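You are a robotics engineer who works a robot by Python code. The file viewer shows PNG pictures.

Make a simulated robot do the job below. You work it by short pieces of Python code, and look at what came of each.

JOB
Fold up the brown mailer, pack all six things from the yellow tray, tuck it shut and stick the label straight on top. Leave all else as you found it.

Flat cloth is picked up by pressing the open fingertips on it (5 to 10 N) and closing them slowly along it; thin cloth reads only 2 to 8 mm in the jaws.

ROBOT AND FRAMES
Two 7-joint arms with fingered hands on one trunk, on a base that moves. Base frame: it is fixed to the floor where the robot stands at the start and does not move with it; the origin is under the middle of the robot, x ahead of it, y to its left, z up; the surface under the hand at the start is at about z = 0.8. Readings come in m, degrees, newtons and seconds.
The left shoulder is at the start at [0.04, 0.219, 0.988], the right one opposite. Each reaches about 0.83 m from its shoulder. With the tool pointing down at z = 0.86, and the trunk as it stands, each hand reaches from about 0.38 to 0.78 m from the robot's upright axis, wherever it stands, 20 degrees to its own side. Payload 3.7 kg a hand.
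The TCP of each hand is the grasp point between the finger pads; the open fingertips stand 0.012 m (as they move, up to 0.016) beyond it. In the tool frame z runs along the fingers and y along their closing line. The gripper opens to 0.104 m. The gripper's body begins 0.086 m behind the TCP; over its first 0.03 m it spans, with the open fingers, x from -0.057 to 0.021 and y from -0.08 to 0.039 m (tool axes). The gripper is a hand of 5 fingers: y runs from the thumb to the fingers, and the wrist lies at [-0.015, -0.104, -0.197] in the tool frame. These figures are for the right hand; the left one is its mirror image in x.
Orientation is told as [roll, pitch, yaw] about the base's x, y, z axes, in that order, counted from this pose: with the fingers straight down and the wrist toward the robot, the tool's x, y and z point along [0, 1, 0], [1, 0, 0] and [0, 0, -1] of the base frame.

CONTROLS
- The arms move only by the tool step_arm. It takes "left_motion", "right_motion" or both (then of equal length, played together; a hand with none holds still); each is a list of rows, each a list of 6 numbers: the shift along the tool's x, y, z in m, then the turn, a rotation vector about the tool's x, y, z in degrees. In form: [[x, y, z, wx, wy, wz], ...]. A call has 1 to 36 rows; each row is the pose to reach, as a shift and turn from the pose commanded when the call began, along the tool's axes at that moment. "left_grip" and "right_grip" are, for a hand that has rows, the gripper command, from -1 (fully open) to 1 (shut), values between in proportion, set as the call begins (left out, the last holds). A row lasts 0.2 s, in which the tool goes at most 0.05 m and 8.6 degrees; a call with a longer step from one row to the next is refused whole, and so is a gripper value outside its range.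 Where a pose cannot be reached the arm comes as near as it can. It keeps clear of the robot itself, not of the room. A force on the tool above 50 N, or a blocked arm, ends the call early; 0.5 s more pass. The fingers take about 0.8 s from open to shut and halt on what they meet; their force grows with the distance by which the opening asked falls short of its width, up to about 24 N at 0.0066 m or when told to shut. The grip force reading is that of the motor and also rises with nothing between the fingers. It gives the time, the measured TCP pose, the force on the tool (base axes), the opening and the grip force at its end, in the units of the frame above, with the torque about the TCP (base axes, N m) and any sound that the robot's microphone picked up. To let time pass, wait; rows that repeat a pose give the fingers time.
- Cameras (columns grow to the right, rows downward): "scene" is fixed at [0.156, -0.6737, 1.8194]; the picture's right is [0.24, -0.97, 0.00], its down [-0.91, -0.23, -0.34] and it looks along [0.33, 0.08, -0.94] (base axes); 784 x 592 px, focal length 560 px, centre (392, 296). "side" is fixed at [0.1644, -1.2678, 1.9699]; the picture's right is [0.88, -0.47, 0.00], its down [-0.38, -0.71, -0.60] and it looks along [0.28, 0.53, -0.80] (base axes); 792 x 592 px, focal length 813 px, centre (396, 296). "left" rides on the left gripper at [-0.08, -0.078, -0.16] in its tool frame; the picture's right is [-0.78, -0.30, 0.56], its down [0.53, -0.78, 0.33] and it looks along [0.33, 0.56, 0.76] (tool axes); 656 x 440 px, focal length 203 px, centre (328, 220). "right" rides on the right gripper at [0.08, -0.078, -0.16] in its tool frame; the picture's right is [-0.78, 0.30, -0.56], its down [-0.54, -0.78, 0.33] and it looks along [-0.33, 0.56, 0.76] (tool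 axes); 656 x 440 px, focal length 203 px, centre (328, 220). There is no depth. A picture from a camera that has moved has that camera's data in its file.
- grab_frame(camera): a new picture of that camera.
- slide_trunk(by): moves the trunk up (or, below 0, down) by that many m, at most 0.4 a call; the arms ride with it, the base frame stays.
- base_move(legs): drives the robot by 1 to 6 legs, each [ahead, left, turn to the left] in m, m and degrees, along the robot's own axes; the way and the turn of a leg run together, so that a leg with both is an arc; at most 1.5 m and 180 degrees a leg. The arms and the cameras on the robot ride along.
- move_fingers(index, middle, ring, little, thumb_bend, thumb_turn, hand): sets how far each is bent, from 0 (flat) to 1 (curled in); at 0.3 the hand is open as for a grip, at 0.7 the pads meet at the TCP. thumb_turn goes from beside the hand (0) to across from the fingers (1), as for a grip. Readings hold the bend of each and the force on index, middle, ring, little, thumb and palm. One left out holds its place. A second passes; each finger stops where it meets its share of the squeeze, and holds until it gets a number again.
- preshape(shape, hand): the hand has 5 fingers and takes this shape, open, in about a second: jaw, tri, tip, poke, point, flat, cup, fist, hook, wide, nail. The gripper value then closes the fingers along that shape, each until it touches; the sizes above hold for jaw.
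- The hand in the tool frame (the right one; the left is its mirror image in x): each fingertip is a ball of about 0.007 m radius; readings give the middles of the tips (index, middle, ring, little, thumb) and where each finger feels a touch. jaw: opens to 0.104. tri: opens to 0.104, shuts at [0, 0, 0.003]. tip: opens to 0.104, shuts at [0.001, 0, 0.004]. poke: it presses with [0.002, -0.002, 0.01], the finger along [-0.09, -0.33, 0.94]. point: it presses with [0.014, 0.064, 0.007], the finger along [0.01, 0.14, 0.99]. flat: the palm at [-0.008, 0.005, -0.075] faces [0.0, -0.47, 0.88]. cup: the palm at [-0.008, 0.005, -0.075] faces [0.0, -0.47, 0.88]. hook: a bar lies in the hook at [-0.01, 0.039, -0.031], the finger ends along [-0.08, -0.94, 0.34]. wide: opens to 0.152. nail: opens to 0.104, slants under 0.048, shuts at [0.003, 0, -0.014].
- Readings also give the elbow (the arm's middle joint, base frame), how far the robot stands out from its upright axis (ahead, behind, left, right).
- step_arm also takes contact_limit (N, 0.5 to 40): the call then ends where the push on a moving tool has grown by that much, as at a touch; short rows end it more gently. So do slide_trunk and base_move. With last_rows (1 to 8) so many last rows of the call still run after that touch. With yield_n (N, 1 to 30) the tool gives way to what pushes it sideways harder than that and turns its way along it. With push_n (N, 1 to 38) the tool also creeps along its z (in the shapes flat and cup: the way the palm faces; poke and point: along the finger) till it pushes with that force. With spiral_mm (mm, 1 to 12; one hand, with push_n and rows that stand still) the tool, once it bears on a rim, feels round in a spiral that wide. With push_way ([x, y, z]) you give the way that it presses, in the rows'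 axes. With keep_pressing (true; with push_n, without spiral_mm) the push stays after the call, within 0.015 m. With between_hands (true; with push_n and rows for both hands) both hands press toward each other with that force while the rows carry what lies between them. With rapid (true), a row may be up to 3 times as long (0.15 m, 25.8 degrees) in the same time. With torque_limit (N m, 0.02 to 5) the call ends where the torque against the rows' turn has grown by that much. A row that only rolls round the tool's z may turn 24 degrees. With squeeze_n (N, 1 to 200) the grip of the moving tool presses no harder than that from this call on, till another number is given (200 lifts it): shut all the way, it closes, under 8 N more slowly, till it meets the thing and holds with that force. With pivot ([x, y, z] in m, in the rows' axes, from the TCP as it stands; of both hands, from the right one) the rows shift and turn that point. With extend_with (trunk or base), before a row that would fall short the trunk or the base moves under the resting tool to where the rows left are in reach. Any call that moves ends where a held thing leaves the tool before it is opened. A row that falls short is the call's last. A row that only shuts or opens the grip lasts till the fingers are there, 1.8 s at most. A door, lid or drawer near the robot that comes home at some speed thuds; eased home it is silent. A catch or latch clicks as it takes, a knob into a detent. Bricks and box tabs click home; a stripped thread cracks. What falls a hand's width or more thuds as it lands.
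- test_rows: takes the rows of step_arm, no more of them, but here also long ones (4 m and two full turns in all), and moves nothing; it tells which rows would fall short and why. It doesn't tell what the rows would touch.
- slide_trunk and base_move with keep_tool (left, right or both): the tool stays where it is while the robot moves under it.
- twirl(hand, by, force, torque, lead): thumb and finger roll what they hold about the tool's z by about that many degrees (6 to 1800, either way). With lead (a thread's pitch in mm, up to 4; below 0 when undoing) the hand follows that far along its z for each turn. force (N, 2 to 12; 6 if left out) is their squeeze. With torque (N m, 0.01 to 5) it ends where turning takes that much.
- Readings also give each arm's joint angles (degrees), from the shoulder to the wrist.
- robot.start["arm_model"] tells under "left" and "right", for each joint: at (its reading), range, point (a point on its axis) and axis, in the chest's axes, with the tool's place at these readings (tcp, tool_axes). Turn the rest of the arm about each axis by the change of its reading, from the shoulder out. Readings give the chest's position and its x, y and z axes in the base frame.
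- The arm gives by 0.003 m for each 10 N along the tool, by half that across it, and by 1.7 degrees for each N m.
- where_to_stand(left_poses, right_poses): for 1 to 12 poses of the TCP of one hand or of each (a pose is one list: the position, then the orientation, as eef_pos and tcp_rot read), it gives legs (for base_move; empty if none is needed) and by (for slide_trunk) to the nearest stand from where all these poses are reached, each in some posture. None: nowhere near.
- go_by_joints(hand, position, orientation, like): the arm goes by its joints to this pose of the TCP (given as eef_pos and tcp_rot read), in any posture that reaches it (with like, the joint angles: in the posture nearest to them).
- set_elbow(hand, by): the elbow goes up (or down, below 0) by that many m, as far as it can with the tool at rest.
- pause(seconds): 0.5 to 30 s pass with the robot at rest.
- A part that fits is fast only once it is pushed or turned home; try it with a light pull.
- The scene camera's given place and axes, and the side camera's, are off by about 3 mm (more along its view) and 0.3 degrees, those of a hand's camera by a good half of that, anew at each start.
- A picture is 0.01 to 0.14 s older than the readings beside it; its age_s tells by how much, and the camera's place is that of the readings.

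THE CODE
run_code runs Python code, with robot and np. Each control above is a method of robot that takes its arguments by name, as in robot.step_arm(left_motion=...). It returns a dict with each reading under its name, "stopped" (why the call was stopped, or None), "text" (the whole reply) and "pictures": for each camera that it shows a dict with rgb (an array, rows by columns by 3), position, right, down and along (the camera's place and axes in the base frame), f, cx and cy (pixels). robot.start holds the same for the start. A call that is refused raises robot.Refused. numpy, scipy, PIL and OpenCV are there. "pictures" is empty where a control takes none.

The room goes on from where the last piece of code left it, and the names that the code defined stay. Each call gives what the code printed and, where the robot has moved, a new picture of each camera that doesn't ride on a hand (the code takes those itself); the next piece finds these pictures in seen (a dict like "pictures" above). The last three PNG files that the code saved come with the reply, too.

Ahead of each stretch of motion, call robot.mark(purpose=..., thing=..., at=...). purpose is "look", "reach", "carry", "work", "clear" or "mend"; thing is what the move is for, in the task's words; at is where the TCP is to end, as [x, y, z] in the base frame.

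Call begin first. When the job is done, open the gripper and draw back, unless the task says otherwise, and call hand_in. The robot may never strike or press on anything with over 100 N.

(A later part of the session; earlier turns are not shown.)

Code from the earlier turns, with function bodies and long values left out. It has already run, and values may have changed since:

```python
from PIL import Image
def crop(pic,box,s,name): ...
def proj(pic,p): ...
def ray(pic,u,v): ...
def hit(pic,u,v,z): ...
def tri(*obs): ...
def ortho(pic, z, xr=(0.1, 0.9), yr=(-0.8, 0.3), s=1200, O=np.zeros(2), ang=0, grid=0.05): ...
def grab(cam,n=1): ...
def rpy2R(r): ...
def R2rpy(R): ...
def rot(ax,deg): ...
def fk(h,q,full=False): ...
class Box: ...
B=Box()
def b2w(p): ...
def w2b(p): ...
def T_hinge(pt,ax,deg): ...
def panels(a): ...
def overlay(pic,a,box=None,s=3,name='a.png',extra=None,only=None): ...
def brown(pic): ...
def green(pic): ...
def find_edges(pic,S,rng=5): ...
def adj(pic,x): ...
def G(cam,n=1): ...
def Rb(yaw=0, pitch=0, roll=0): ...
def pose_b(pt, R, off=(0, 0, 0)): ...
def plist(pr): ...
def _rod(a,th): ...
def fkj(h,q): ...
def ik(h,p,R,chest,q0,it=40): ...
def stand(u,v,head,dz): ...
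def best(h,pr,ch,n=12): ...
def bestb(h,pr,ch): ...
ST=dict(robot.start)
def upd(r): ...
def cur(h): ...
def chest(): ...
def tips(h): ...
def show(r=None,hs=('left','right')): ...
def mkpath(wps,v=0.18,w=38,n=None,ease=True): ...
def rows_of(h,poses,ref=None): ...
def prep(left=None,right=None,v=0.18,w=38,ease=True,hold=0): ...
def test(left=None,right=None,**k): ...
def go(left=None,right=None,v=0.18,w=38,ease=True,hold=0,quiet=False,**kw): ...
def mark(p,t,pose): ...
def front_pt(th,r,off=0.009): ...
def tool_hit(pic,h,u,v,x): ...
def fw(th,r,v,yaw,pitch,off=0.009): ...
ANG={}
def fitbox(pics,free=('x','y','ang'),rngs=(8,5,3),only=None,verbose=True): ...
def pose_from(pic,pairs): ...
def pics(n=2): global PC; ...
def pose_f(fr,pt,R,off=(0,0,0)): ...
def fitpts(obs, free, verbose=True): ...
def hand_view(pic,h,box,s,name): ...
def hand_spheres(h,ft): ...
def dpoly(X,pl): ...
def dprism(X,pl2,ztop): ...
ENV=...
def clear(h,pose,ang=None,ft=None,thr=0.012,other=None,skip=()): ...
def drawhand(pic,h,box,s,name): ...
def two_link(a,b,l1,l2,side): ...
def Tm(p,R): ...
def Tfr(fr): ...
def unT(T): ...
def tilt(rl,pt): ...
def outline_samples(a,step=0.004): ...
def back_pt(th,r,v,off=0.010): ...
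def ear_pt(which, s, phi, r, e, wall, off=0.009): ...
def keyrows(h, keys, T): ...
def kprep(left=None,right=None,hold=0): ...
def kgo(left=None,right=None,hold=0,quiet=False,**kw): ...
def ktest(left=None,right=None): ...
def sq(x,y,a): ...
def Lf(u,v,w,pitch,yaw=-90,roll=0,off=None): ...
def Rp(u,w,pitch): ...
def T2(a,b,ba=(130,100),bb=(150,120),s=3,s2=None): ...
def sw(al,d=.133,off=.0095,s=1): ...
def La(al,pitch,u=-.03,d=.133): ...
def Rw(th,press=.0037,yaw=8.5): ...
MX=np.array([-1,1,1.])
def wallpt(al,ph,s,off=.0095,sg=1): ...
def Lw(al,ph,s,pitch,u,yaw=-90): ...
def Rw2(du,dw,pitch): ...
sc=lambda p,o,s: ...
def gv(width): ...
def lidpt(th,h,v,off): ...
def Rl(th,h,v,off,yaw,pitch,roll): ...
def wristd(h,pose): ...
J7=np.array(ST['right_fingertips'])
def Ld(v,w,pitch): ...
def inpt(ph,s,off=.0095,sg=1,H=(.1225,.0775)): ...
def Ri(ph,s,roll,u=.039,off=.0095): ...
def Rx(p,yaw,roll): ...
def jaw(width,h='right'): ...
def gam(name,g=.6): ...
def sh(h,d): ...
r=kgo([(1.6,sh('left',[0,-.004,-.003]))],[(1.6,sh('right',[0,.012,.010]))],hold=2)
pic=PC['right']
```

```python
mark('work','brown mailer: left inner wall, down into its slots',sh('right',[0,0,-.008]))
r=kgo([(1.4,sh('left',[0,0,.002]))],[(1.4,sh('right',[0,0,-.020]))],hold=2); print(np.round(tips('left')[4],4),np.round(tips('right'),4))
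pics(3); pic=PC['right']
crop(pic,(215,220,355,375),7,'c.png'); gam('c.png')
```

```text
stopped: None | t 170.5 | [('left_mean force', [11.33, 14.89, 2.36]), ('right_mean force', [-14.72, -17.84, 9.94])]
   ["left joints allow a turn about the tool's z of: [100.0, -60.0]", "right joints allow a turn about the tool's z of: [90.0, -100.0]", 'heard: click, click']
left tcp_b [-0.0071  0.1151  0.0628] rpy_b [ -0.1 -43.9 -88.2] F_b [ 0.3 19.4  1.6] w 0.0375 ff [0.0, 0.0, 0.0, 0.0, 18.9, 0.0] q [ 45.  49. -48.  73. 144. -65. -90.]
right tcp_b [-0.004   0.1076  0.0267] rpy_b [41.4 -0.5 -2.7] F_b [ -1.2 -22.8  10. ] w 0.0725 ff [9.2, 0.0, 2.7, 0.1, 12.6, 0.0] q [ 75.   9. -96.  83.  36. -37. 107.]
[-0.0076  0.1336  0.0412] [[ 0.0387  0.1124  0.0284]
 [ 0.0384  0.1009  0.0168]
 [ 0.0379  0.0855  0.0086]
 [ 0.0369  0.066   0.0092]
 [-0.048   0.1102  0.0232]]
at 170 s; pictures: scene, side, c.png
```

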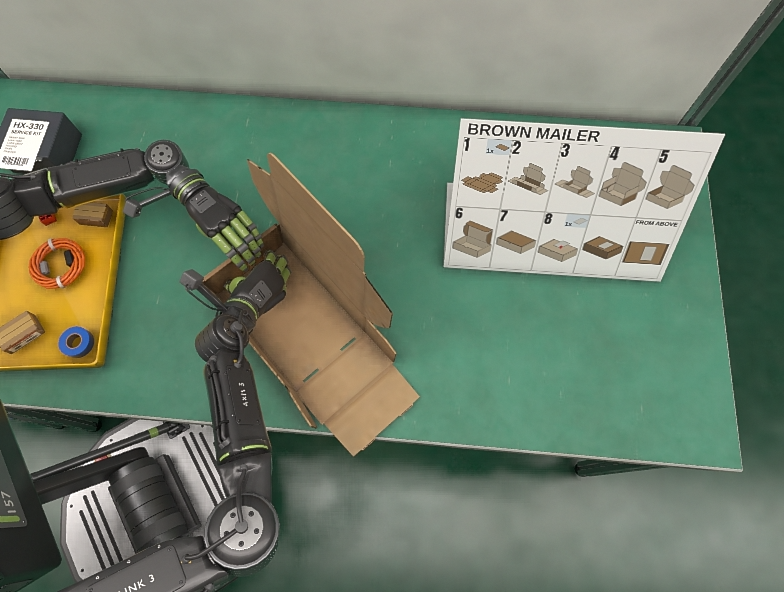

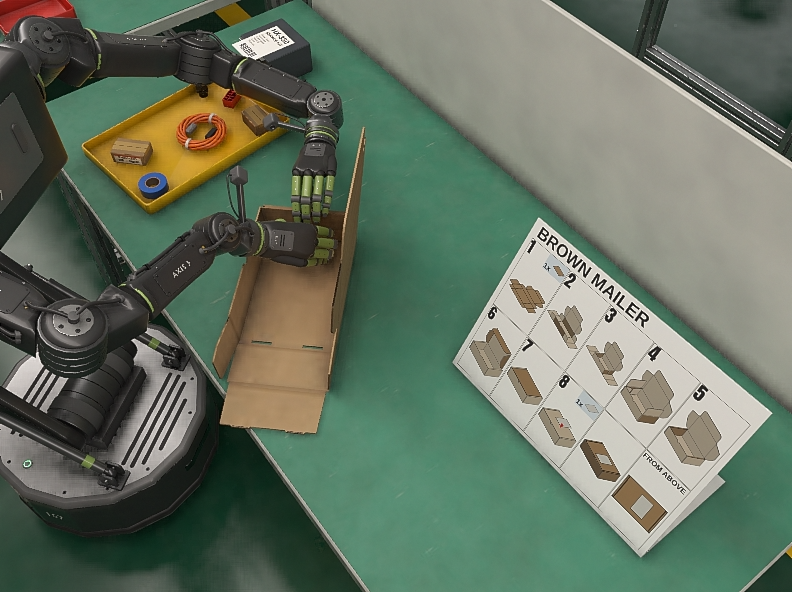

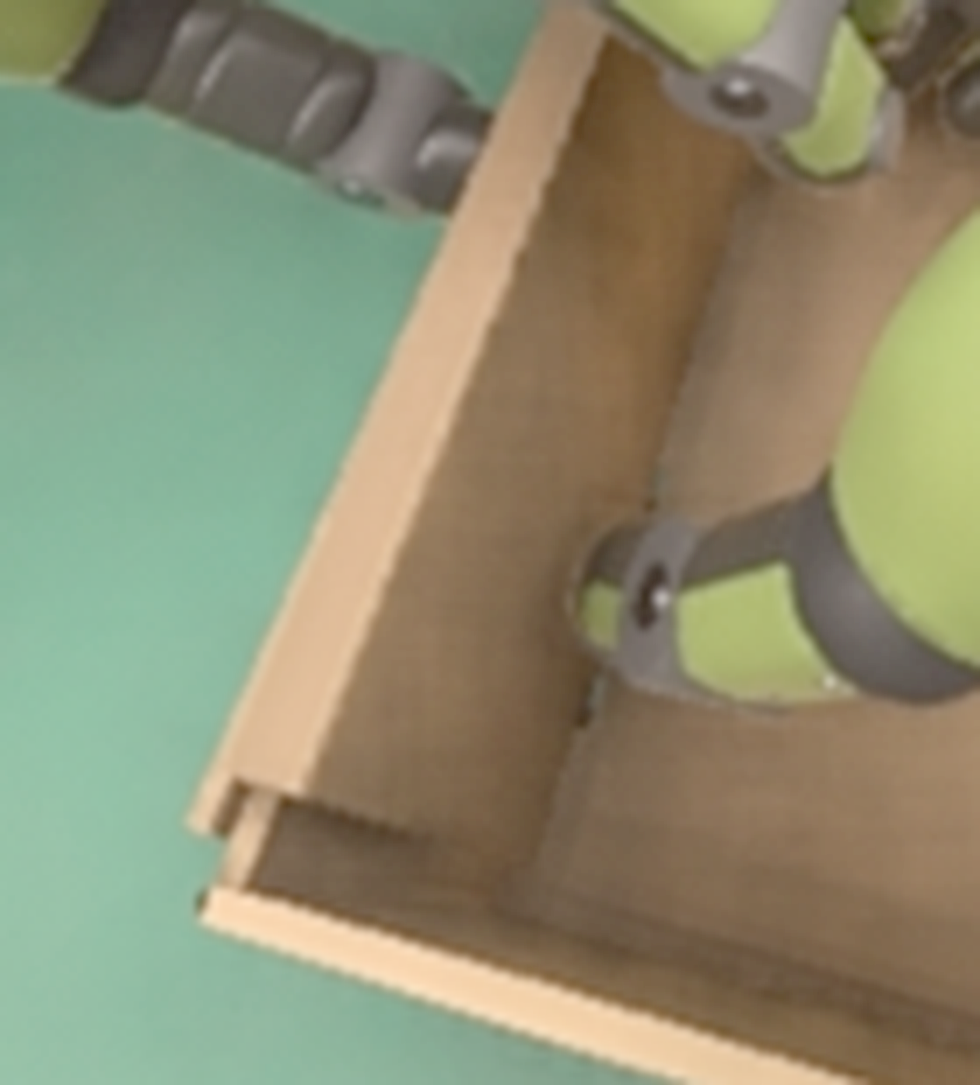

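```python
ANG.update(iL=180,oL=90)
mark('clear','brown mailer: left wall',sh('right',[0,-.09,.05]))
r=kgo([(0.8,sh('left',[0,.011,0])),(1.4,sh('left',[0,.017,.004]))],[(0.8,sh('right',[0,-.021,.010])),(1.8,sh('right',[0,-.10,.06]))])
pics(3)
fitbox([PC['scene'],PC['side']],('x','y','ang'),(6,4,3),only=['oR','iR','slotR1','slotR-1'])
fitbox([PC['scene'],PC['side']],('front','back','lid','efR','ebR'),(5,3),only=['front','efR','back','lid','tuck','dL','dR','ebR'])
overlay(PC['right'],None,(130,80,430,380),3.4,'c.png'); overlay(PC['scene'],ANG,(170,140,460,480),3,'a.png')
```

```text
stopped: None | t 172.8 | []
   ["left joints allow a turn about the tool's z of: [100.0, -60.0]", "right joints allow a turn about the tool's z of: [130.0, -120.0]"]
left tcp_b [-0.008   0.1242  0.0673] rpy_b [ -0.3 -45.1 -88.6] F_b [-0.2 -0.8 -0.3] w 0.0354 ff [0.0, 0.0, 0.1, 0.0, 0.0, 0.0] q [ 45.  50. -46.  73. 145. -67. -90.]
right tcp_b [-0.0066  0.0173  0.0805] rpy_b [42.  -0.1 -2.2] F_b [ 0.9 -0.4 -0.1] w 0.0689 ff [0.0, 0.0, 0.1, 0.1, 0.1, 0.0] q [ 85.  24. -98.  95.  49. -34. 100.]
O [ 0.4209 -0.4021  0.8025] ang -33.88 {'front': 87, 'efL': 90, 'efR': -8, 'back': np.float64(87.6), 'lid': np.float64(-1.9), 'dL': np.float64(2.4), 'ebL': 90, 'oL': 90, 'iL': 180} n [37, 46] med 0.13
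O [ 0.4209 -0.4021  0.8025] ang -33.88 {'front': np.float64(84.9), 'efL': 90, 'efR': np.float64(-9.6), 'back': np.float64(84.0), 'lid': np.float64(2.0), 'dL': np.float64(2.4), 'ebL': 90, 'oL': 90, 'iL': 180, 'ebR': np.float64(-1.4)} n [158, 110] med 0.31
at 173 s; pictures: scene, side, c.png, a.png
```

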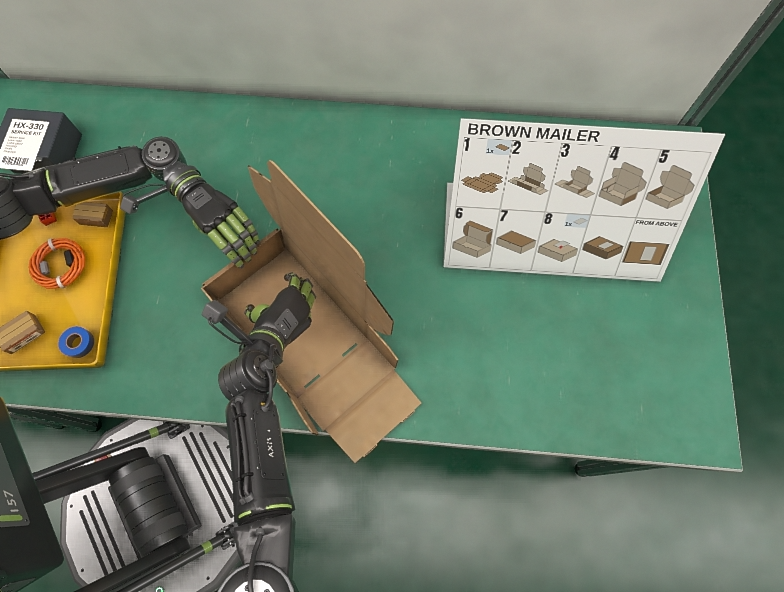

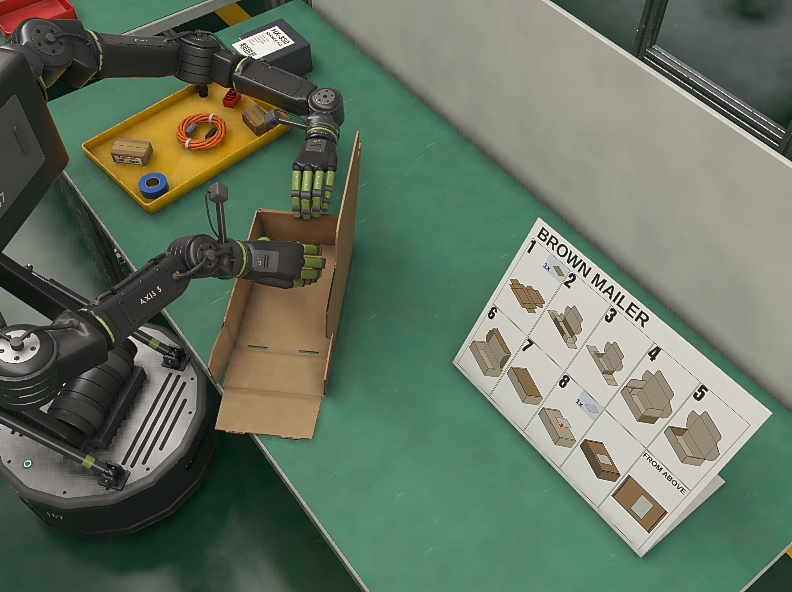

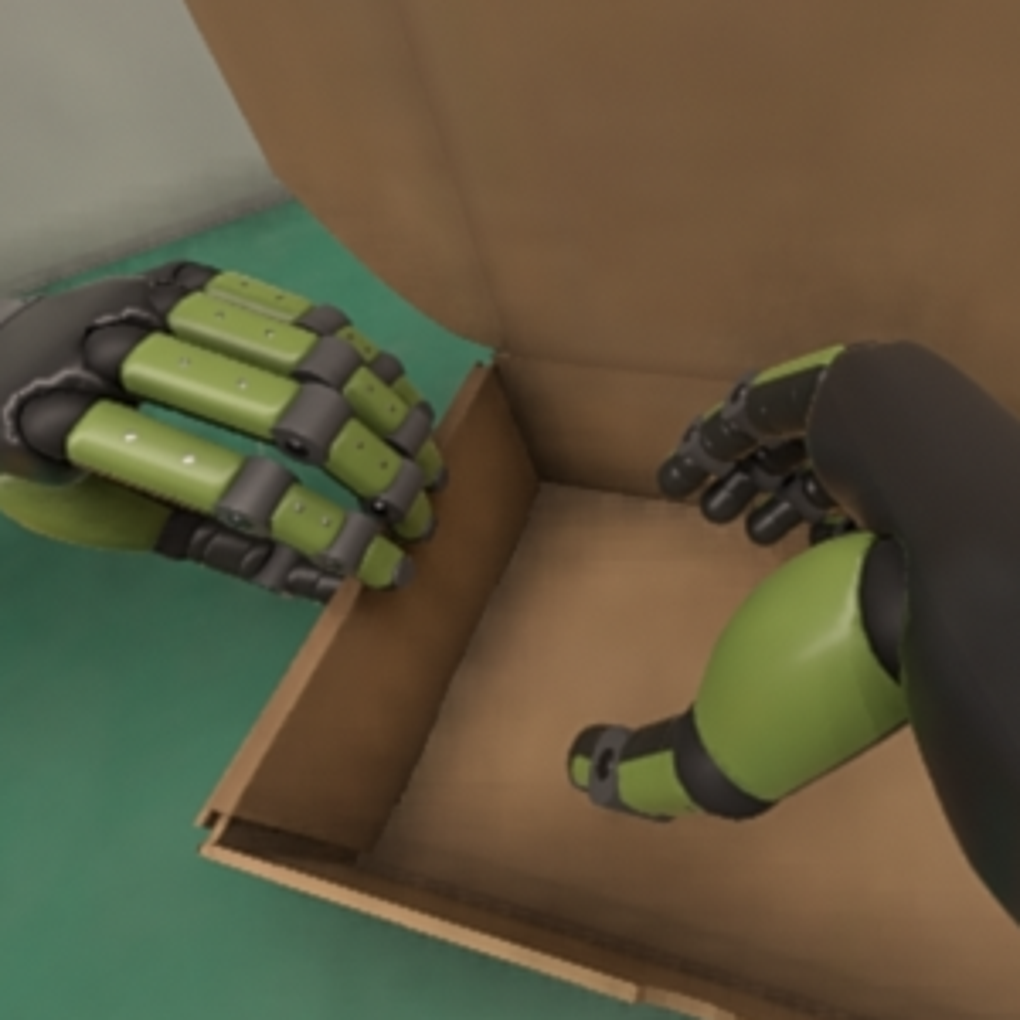

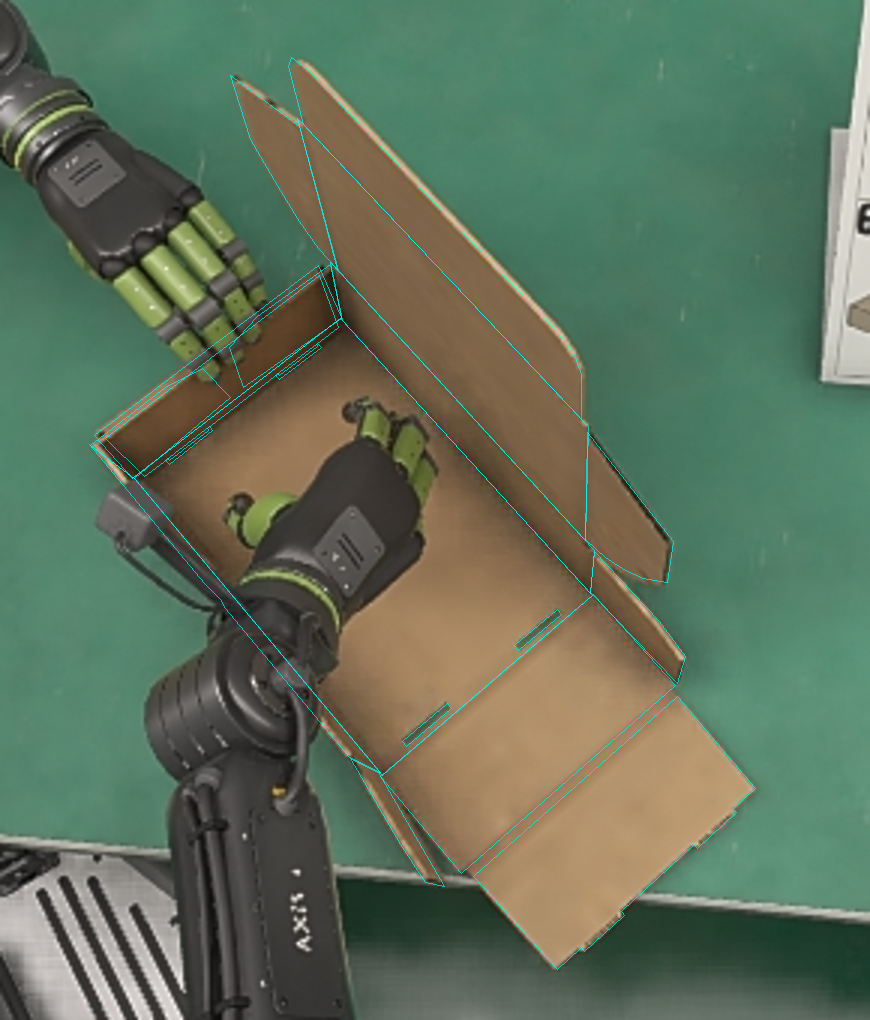

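```python
ANG.update(front=86,back=85.5,lid=0,efR=-9,ebR=-1)
JR=jaw(.08)
def peg(which,ps,e=.055,w=.045,off=.0088):
    sg=-1 if which=='f' else 1; a=np.radians(ps); u0=.084+w*np.cos(np.radians(86))
    return [sg*(u0-e*np.sin(a)+off*np.cos(a)),-(.126+e*np.cos(a)+off*np.sin(a)),w]
def chain(h,poses,ch=None,q0=None,pr=True,ft=None,ang=None,other=None):
    q=np.array(ST[h+'_joint angles'] if q0 is None else q0,float); prev=cur(h) if q0 is None else poses[0]; ch=ch or chest()
    for i,p in enumerate(poses):
        for x in mkpath([prev,p],.2,40,ease=False): q,e,_=ik(h,*x,ch,q)
        prev=p
        if pr: print(i,np.round(w2b(p[0]),3),np.round(q),'err %.4f'%e,wristd(h,p),clear(h,p,ang[i] if isinstance(ang,list) else ang,ft=ft,other=other,thr=.008) if ft is not None else '')
    return q
Eb=lambda ps,roll,yaw=0,e=.055,w=.045,off=.0088:pose_b(peg('b',ps,e,w,off),Rb(yaw,0,roll),JR[0])
Ef=lambda ps,roll,yaw=0,e=.055,w=.045,off=.0088:pose_b(peg('f',ps,e,w,off),Rb(yaw,0,roll),JR[4])
def Wr(al,ph,s,u,yaw,pitch,J=JR,off=.0095): v,w=wallpt(al,ph,s,off,-1); return pose_b([u,v,w],Rb(yaw,pitch,0),J[1])
seq=[Eb(0,42,-3,off=.02),Eb(45,35),Eb(90,28),Ef(-9,25,off=.02),Ef(45,25),Ef(90,25),pose_b([-.002,-.075,.045],Rb(0,0,25)),
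 Wr(0,0,.055,-.062,60,-50,off=.02),Wr(25,15,.04,-.05,68,-48),Wr(55,15,.04,-.03,78,-45),Wr(90,15,.045,-.015,85,-42),Wr(90,90,.052,-.01,90,-32),pose_b([-.015,-.1235,.035],Rb(95,-5,0))]
an=[{**ANG,**d} for d in[{},{'ebR':45},{'ebR':90},{'ebR':45},{'ebR':45,'efR':45},{'ebR':110,'efR':90},{'ebR':155,'efR':155}]+[{'ebR':90,'efR':90,'oR':a,'iR':b} for a,b in((0,0),(25,15),(55,15),(90,15),(90,90),(90,180))]]
q=chain('right',seq,ft=JR,ang=an)
r=robot.test_rows(right_motion=rows_of('right',seq)); print(r['text'])
print(ENV['table'])
```

```text
0 [ 0.06  -0.185  0.043] [ 80.  39. -96.  71. 115. -26.  21.] err 0.0001 0.518 
1 [ 0.007 -0.178  0.044] [  91.   44. -110.   88.   99.  -21.   40.] err 0.0001 0.467 ebR:{'indextip': 0, 'index': 6}
2 [-0.015 -0.142  0.045] [ 100.   39. -121.   97.   70.  -22.   75.] err 0.0001 0.433 ebR:{'indextip': 0, 'index': 5}
3 [-0.067 -0.178  0.047] [ 103.   50. -123.  110.   62.  -26.   78.] err 0.0000 0.385 efR:{'thumb': 6}
4 [-0.006 -0.172  0.047] [ 103.   40. -125.   95.   78.  -21.   65.] err 0.0001 0.443 efR:{'thumbtip': 0, 'thumb': 0} ebR:{'index': -10, 'indextip': -3, 'middletip': -3}
5 [ 0.016 -0.136  0.047] [ 102.   33. -123.   90.   77.  -22.   69.] err 0.0000 0.46 efR:{'thumbtip': 0, 'thumb': 2} ebR:{'indextip': 2, 'index': 6}
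6 [-0.002 -0.075  0.045] [ 100.   28. -120.   95.   61.  -28.   89.] err 0.0000 0.442 efR:{'thumbtip': 2, 'thumb': 4} ebR:{'middle': 4, 'index': 5, 'indextip': 5}
7 [-0.088 -0.289 -0.053] [ 50.  52. -86.  58.   8.  66.  52.] err 0.0001 0.552 iR:{'ring': -5, 'middle': -4, 'index': -1}
8 [-0.073 -0.267  0.022] [ 63.  54. -89.  65.   1.  66.  63.] err 0.0000 0.535 iR:{'index': -9, 'middle': -7, 'ring': -6}
9 [-0.048 -0.231  0.072] [ 73.  46. -92.  60.  -6.  72.  73.] err 0.0000 0.548 iR:{'indextip': -2, 'index': -1, 'middle': 0}
10 [-0.029 -0.161  0.1  ] [ 79.  37. -94.  59.  -9.  71.  79.] err 0.0000 0.55 iR:{'indextip': 0, 'middletip': 1, 'ringtip': 5}
11 [-0.021 -0.114  0.069] [ 82.  28. -99.  56. -16.  68.  82.] err 0.0000 0.558 iR:{'middletip': 1, 'indextip': 1, 'ringtip': 5}
12 [-0.015 -0.124  0.035] [  92.   20. -112.   56.  -31.   65.   92.] err 0.0000 0.557 
every row is in reach
right fingertips at the last pose, as now bent (base frame): [[0.355, -0.455, 0.838], [0.37, -0.464, 0.838], [0.384, -0.472, 0.842], [0.397, -0.479, 0.855], [0.32, -0.533, 0.832]]
([(0.1, 0.3), (0.36, -1.3), (1.2, -1.2), (0.9, 0.42)], 0.7998)
at 173 s; pictures: scene, side
```

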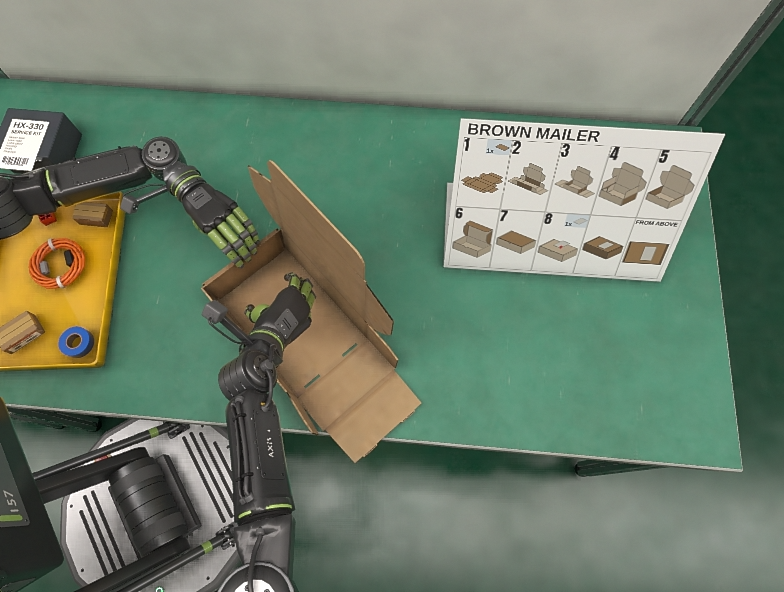

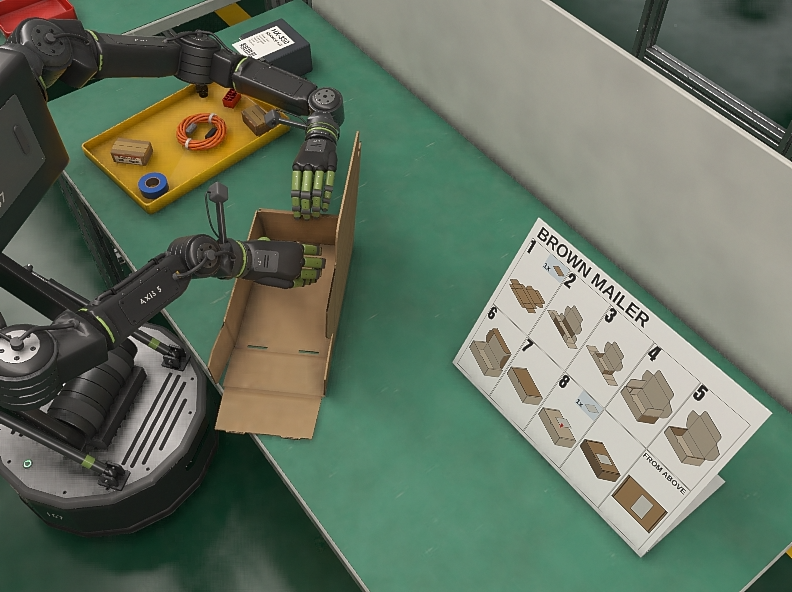

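```python
JLh=J7*MX
Lk=[(0.9,pose_b([-.010,.13,.118],Rb(-90,-33,0))),(1.8,pose_b([-.012,.062,.108],Rb(-90,-10,0))),(3.0,pose_b([-.012,.052,.016],Rb(-90,0,0)))]
def Ix(p,roll,yaw=0): return pose_b(p,Rb(yaw,0,roll),JR[0])
def Tx(p,roll,yaw=0): return pose_b(p,Rb(yaw,0,roll),JR[4])
Rk=[(1.2,Ix([.05,-.17,.075],42,-2)),(1.9,Ix([.085,-.228,.055],42,-3)),(2.4,Ix([.112,-.215,.047],42,-3)),(3.0,Eb(-1,42,-3,off=.02))]
pa=ktest(Lk,Rk)
for i,(p,q) in enumerate(zip(pa['left'],pa['right'])):
    print(i,np.round(w2b(p[0]),3),clear('left',p,ANG,ft=JLh,other=(q,JR),skip=('efL','ebL','table')),'|',np.round(w2b(q[0]+q[1]@JR[0]),3),clear('right',q,ANG,ft=JR))
Lhold=pose_b([-.012,.052,.010],Rb(-90,0,0))
K=[(0.5,Eb(8,41,-3),8,-9),(1.0,Eb(35,37,-3),35,-9),(1.5,Eb(65,33,-3),65,-9),(2.1,Eb(100,28,-3),100,-9),
   (2.8,Tx([-.068,-.19,.047],27,-12),52,-9),(3.2,Tx([-.085,-.228,.047],26,-18),50,-9),(3.6,Tx([-.116,-.218,.047],25,-22),50,-9),(4.1,Ef(-9,25,-25,off=.018),50,-9),
   (4.7,Ef(15,25,-27),50,15),(5.2,Ef(45,25,-26),50,45),(5.8,Ef(75,25,-13),60,75),(6.4,pose_b([0,-.128,.045],Rb(-2,0,25)),100,100)]
keep=dict(ST); 
p0=Rk[-1][1]; ST['right_eef_pos']=list(p0[0]); ST['right_tcp_rot']=list(R2rpy(p0[1]))
pa2=kprep(None,[(k[0],k[1]) for k in K]); ST.update(keep)
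for i,q in enumerate(pa2['right']):
    t=(i+1)*.2; a={**ANG,'ebR':np.interp(t,[0]+[k[0] for k in K],[0]+[k[2] for k in K]),'efR':np.interp(t,[0]+[k[0] for k in K],[-9]+[k[3] for k in K])}
    print(round(t,1),np.round(w2b(q[0]+q[1]@JR[0]),3),np.round(w2b(q[0]+q[1]@JR[4]),3),round(a['ebR']),round(a['efR']),clear('right',q,a,ft=JR,other=(Lhold,JLh),thr=.007))
print(clear('right',pose_b([0,-.07,.045],Rb(-2,0,25)),None,ft=JR,other=(Lhold,JLh),thr=.02))
```

```text
15 rows: every row is in reach
left fingertips at the last pose, as now bent (base frame): [[0.419, -0.371, 0.812], [0.433, -0.38, 0.813], [0.446, -0.389, 0.817], [0.457, -0.4, 0.829], [0.453, -0.33, 0.814]]
right fingertips at the last pose, as now bent (base frame): [[0.407, -0.608, 0.848], [0.399, -0.618, 0.837], [0.391, -0.63, 0.829], [0.379, -0.646, 0.829], [0.336, -0.561, 0.845]]
0 [-0.003  0.133  0.074]  | [0.044 0.018 0.082] 
1 [-0.004  0.133  0.088]  | [ 0.041 -0.013  0.081] 
2 [-0.006  0.132  0.105]  | [ 0.039 -0.055  0.08 ] 
3 [-0.009  0.131  0.116]  | [ 0.039 -0.101  0.079] 
4 [-0.011  0.127  0.118]  | [ 0.042 -0.142  0.077] 
5 [-0.012  0.112  0.117]  | [ 0.05  -0.17   0.075] 
6 [-0.012  0.091  0.114] oL:{'thumbtip': 11} | [ 0.062 -0.191  0.071] 
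7 [-0.012  0.072  0.112]  | [ 0.075 -0.211  0.064] ebR:{'indextip': 9}
8 [-0.012  0.062  0.108]  | [ 0.083 -0.225  0.057] ebR:{'indextip': 12}
9 [-0.012  0.059  0.099]  | [ 0.088 -0.228  0.053] 
10 [-0.012  0.057  0.081]  | [ 0.101 -0.222  0.049] ebR:{'indextip': 11}
11 [-0.012  0.055  0.059]  | [ 0.112 -0.215  0.047] 
12 [-0.012  0.053  0.038]  | [ 0.114 -0.204  0.046] 
13 [-0.012  0.052  0.022] base:{'indextip': 10, 'thumbtip': 10, 'middletip': 11} | [ 0.11  -0.189  0.045] 
14 [-0.012  0.052  0.016] base:{'indextip': 3, 'thumbtip': 4, 'middletip': 4} | [ 0.108 -0.181  0.045] ebR:{'indextip': 11, 'middletip': 11, 'index': 11}
0.2 [ 0.103 -0.181  0.045] [ 0.008 -0.181  0.042] 3 -9 
0.4 [ 0.093 -0.182  0.045] [-0.002 -0.182  0.042] 6 -9 ebR:{'indextip': 3, 'middletip': 5, 'index': 5}
0.6 [ 0.083 -0.181  0.045] [-0.012 -0.182  0.042] 13 -9 ebR:{'indextip': 0, 'index': 3, 'middletip': 3}
0.8 [ 0.073 -0.18   0.045] [-0.022 -0.18   0.042] 24 -9 ebR:{'indextip': 0, 'index': 4, 'middletip': 5}
1.0 [ 0.063 -0.176  0.045] [-0.032 -0.177  0.042] 35 -9 ebR:{'indextip': 0, 'index': 5}
1.2 [ 0.054 -0.17   0.045] [-0.042 -0.17   0.042] 47 -9 ebR:{'indextip': 0, 'index': 6}
1.4 [ 0.045 -0.162  0.045] [-0.051 -0.162  0.042] 59 -9 ebR:{'indextip': 0, 'index': 6}
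1.6 [ 0.038 -0.152  0.045] [-0.057 -0.152  0.043] 71 -9 ebR:{'indextip': -1, 'index': 5}
1.8 [ 0.034 -0.138  0.045] [-0.061 -0.139  0.043] 82 -9 ebR:{'indextip': -4, 'index': 2}
2.0 [ 0.032 -0.127  0.045] [-0.063 -0.128  0.043] 94 -9 ebR:{'indextip': -4, 'index': 1}
2.2 [ 0.031 -0.128  0.045] [-0.064 -0.128  0.044] 93 -9 ebR:{'indextip': -4, 'index': 1}
2.4 [ 0.031 -0.148  0.046] [-0.064 -0.144  0.045] 79 -9 ebR:{'indextip': 2}
2.6 [ 0.03  -0.177  0.048] [-0.065 -0.168  0.046] 66 -9 
2.8 [ 0.026 -0.204  0.049] [-0.068 -0.19   0.047] 52 -9 
3.0 [ 0.018 -0.231  0.049] [-0.075 -0.212  0.047] 51 -9 
3.2 [ 0.007 -0.252  0.049] [-0.085 -0.228  0.047] 50 -9 
3.4 [-0.011 -0.255  0.049] [-0.102 -0.227  0.047] 50 -9 
3.6 [-0.026 -0.248  0.049] [-0.116 -0.218  0.047] 50 -9 
3.8 [-0.03  -0.233  0.048] [-0.119 -0.201  0.046] 50 -9 
4.0 [-0.028 -0.217  0.047] [-0.117 -0.183  0.045] 50 -9 
4.2 [-0.021 -0.212  0.047] [-0.109 -0.176  0.045] 50 -5 efR:{'thumb': 7}
4.4 [-0.011 -0.215  0.047] [-0.098 -0.178  0.045] 50 3 efR:{'thumb': 4, 'thumbtip': 5}
4.6 [ 0.001 -0.219  0.047] [-0.087 -0.182  0.045] 50 11 efR:{'thumb': 0, 'thumbtip': 1}
4.8 [ 0.011 -0.218  0.047] [-0.076 -0.18   0.045] 50 21 efR:{'thumbtip': 0, 'thumb': 0}
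5.0 [ 0.023 -0.214  0.047] [-0.065 -0.176  0.045] 50 33 efR:{'thumbtip': 0, 'thumb': 0}
5.2 [ 0.033 -0.207  0.047] [-0.054 -0.171  0.045] 50 45 efR:{'thumbtip': 0, 'thumb': 1}
5.4 [ 0.044 -0.196  0.047] [-0.046 -0.164  0.045] 53 55 efR:{'thumbtip': -2, 'thumb': -1}
5.6 [ 0.053 -0.179  0.047] [-0.039 -0.155  0.045] 57 65 efR:{'thumbtip': -3, 'thumb': -1}
5.8 [ 0.058 -0.164  0.047] [-0.036 -0.149  0.045] 60 75 efR:{'thumbtip': 0, 'thumb': 2}
6.0 [ 0.055 -0.148  0.046] [-0.04  -0.14   0.044] 73 83 efR:{'thumbtip': -1, 'thumb': 2} ebR:{'indextip': 3}
6.2 [ 0.05  -0.131  0.045] [-0.045 -0.13   0.044] 87 92 efR:{'thumbtip': -4, 'thumb': -1} ebR:{'indextip': -6, 'index': -1}
6.4 [ 0.047 -0.123  0.045] [-0.048 -0.125  0.043] 100 100 efR:{'thumbtip': -3, 'thumb': 0} ebR:{'indextip': -5, 'index': -1}
at 173 s; pictures: scene, side
```

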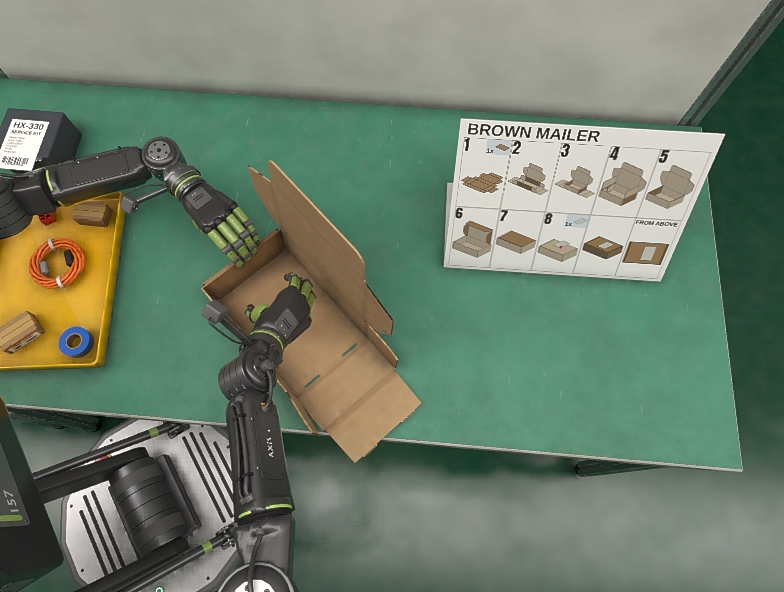

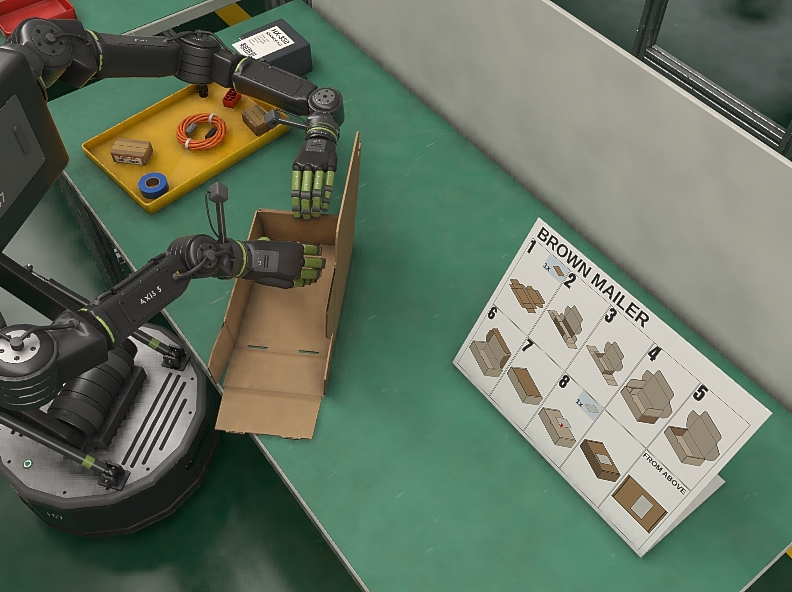

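```python
mark('reach','brown mailer: back-right ear',Rk[-1][1])
r=kgo(Lk,Rk,left_grip=gv(.07),right_grip=gv(.08),quiet=True); show(r)
mark('work','brown mailer: hold its floor down',Lhold)
r=upd(robot.step_arm(left_motion=[[0]*6]*4,push_n=15,keep_pressing=True)); show(r); print(np.round(tips('left'),3),np.round(tips('right'),3))
pics(2)
fitbox([PC['scene'],PC['side']],('x','y','ang'),(6,4,3),only=['oR','iR','slotR1','slotR-1','front'])
overlay(PC['side'],ANG,(180,120,470,470),3,'b.png'); overlay(PC['scene'],ANG,(170,140,460,480),3,'a.png')
```

```text
stopped: None | t 176.3 | []
   ["left joints allow a turn about the tool's z of: [130.0, -200.0]", "right joints allow a turn about the tool's z of: [100.0, -60.0]"]
left tcp_b [-0.0141  0.0495  0.0136] rpy_b [  0.    0.  -90.2] F_b [-0.4  0.1  0. ] w 0.0702 ff [0.0, 0.0, 0.1, 0.1, 0.0, 0.1] q [ 70.  39. -75.  84.  98. -62. -44.]
right tcp_b [ 0.0606 -0.1836  0.0432] rpy_b [41.9 -0.1 -2.9] F_b [ 0.4  0.6 -0.8] w 0.0791 ff [0.0, 0.0, 0.0, 0.0, 0.1, 0.0] q [ 81.  39. -98.  72. 115. -25.  22.]
stopped: None | t 177.6 | [('left_mean force', [-0.99, 1.46, 11.67]), ('right_mean force', [0.3, 0.06, 0.27])]
   ["left joints allow a turn about the tool's z of: [120.0, -200.0]"]
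left tcp_b [-0.0142  0.0492  0.011 ] rpy_b [  0.4  -0.3 -90.1] F_b [-4.   1.1 14.7] w 0.0691 ff [1.3, 6.4, 0.1, 0.0, 7.5, 0.0] q [ 69.  38. -75.  83.  98. -61. -44.]
right tcp_b [ 0.0593 -0.1838  0.0443] rpy_b [41.9 -0.1 -2.9] F_b [ 0.1  0.1 -0.1] w 0.0791 ff [0.0, 0.0, 0.1, 0.0, 0.0, 0.0] q [ 81.  38. -97.  72. 115. -25.  22.]
[[-0.02   0.006  0.008]
 [-0.005  0.009  0.008]
 [ 0.014  0.006  0.011]
 [ 0.027  0.006  0.023]
 [-0.014  0.093  0.008]] [[ 0.106 -0.178  0.046]
 [ 0.106 -0.192  0.035]
 [ 0.105 -0.206  0.026]
 [ 0.105 -0.227  0.027]
 [ 0.012 -0.179  0.043]]
O [ 0.4198 -0.4009  0.8025] ang -34.05 {'front': 86, 'efL': 90, 'efR': -9, 'back': 85.5, 'lid': 0, 'dL': np.float64(2.4), 'ebL': 90, 'oL': 90, 'iL': 180, 'ebR': -1} n [59, 69] med 0.19
at 178 s; pictures: scene, side, b.png, a.png
```

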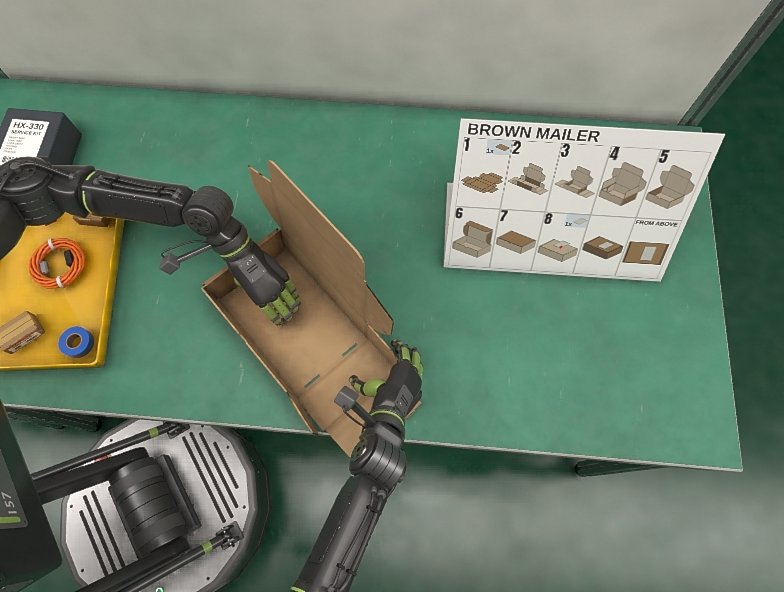

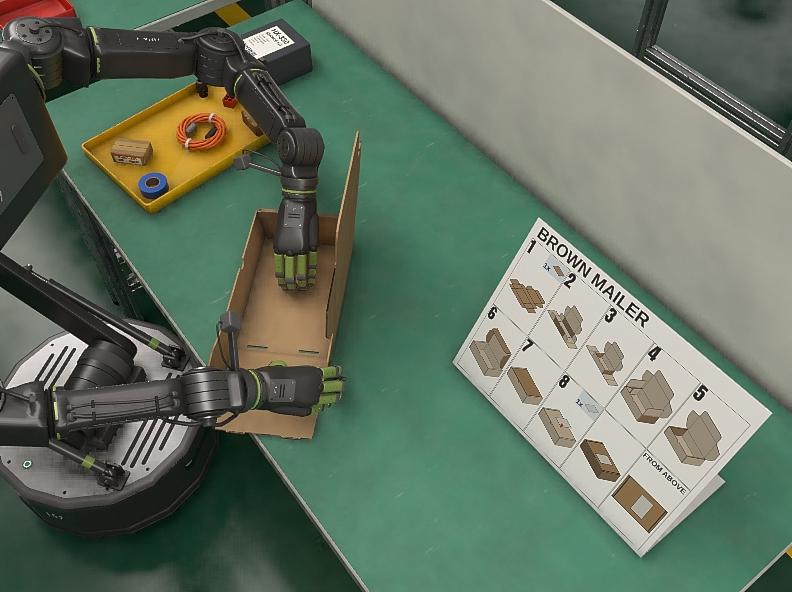

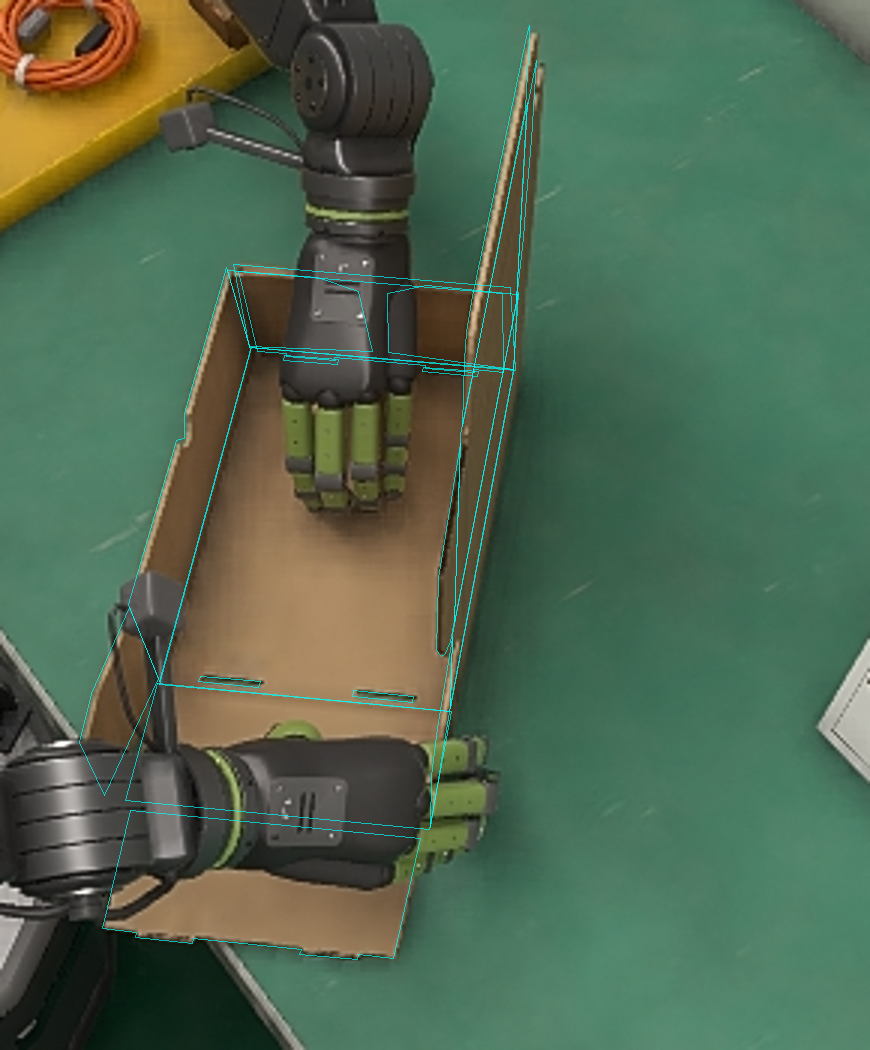

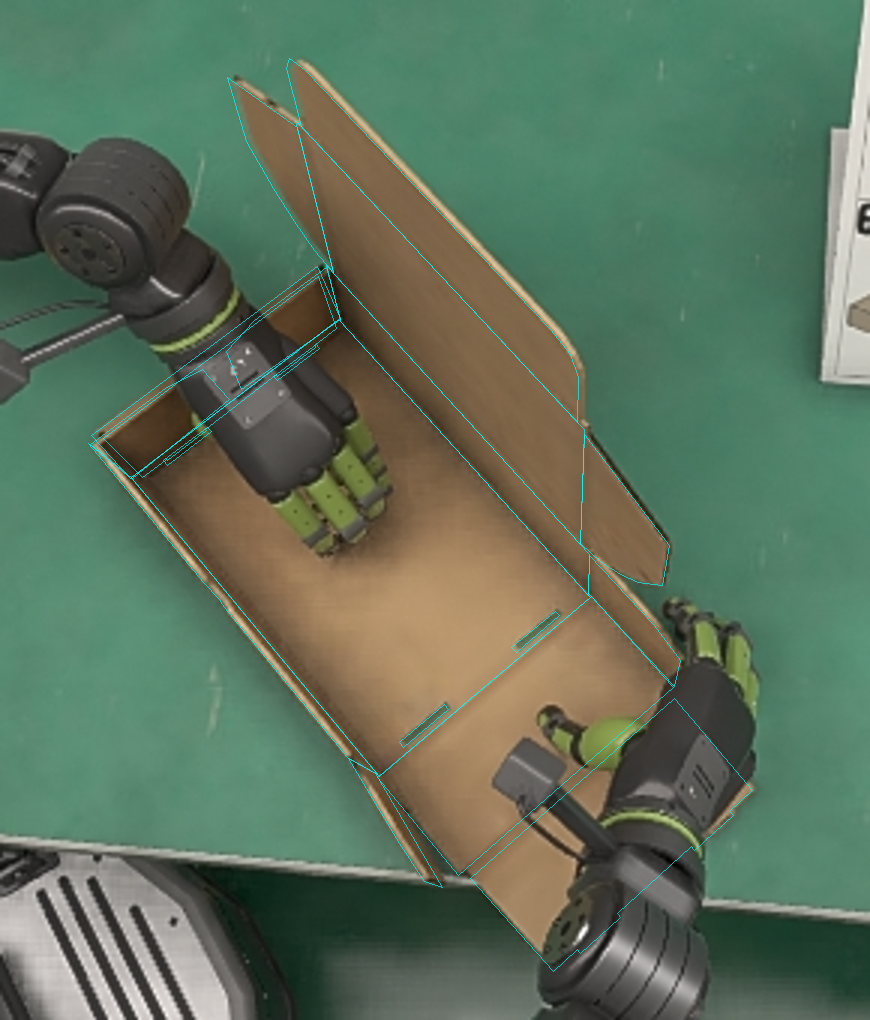

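```python
mark('work','brown mailer: back-right ear',K[3][1])
r=kgo(None,[(k[0],k[1]) for k in K[:8]]); show(hs=('left',))
pics(2); ANG.update(ebR=50)
fitbox([PC['scene'],PC['side']],('ebR',),(10,6,4,3),only=['ebR'])
overlay(PC['side'],ANG,(180,220,420,470),4,'b.png'); overlay(PC['scene'],ANG,(250,280,460,490),4.5,'a.png')
```

```text
stopped: None | t 182.5 | []
   ["right joints allow a turn about the tool's z of: [110.0, -360.0]"]
right tcp_b [-0.0677 -0.2032  0.0469] rpy_b [ 25.1  -0.2 -24.8] F_b [ 0.6 -0.1  0.3] w 0.0791 ff [0.0, 0.0, 0.1, 0.0, 0.1, 0.0] q [  95.   52. -113.  118.   39.  -51.  112.]
left tcp_b [-0.0121  0.0476  0.0116] rpy_b [  0.4  -0.4 -89.6] F_b [-0.4  0.4 15.6] w 0.0678 ff [5.2, 2.1, 0.0, 0.0, 7.0, 0.0] q [ 69.  39. -74.  83.  98. -61. -44.]
O [ 0.4198 -0.4009  0.8025] ang -34.05 {'front': 86, 'efL': 90, 'efR': -9, 'back': 85.5, 'lid': 0, 'dL': np.float64(2.4), 'ebL': 90, 'oL': 90, 'iL': 180, 'ebR': np.float64(30.1)} n [5, 0] med 0.3
at 183 s; pictures: scene, side, b.png, a.png
```

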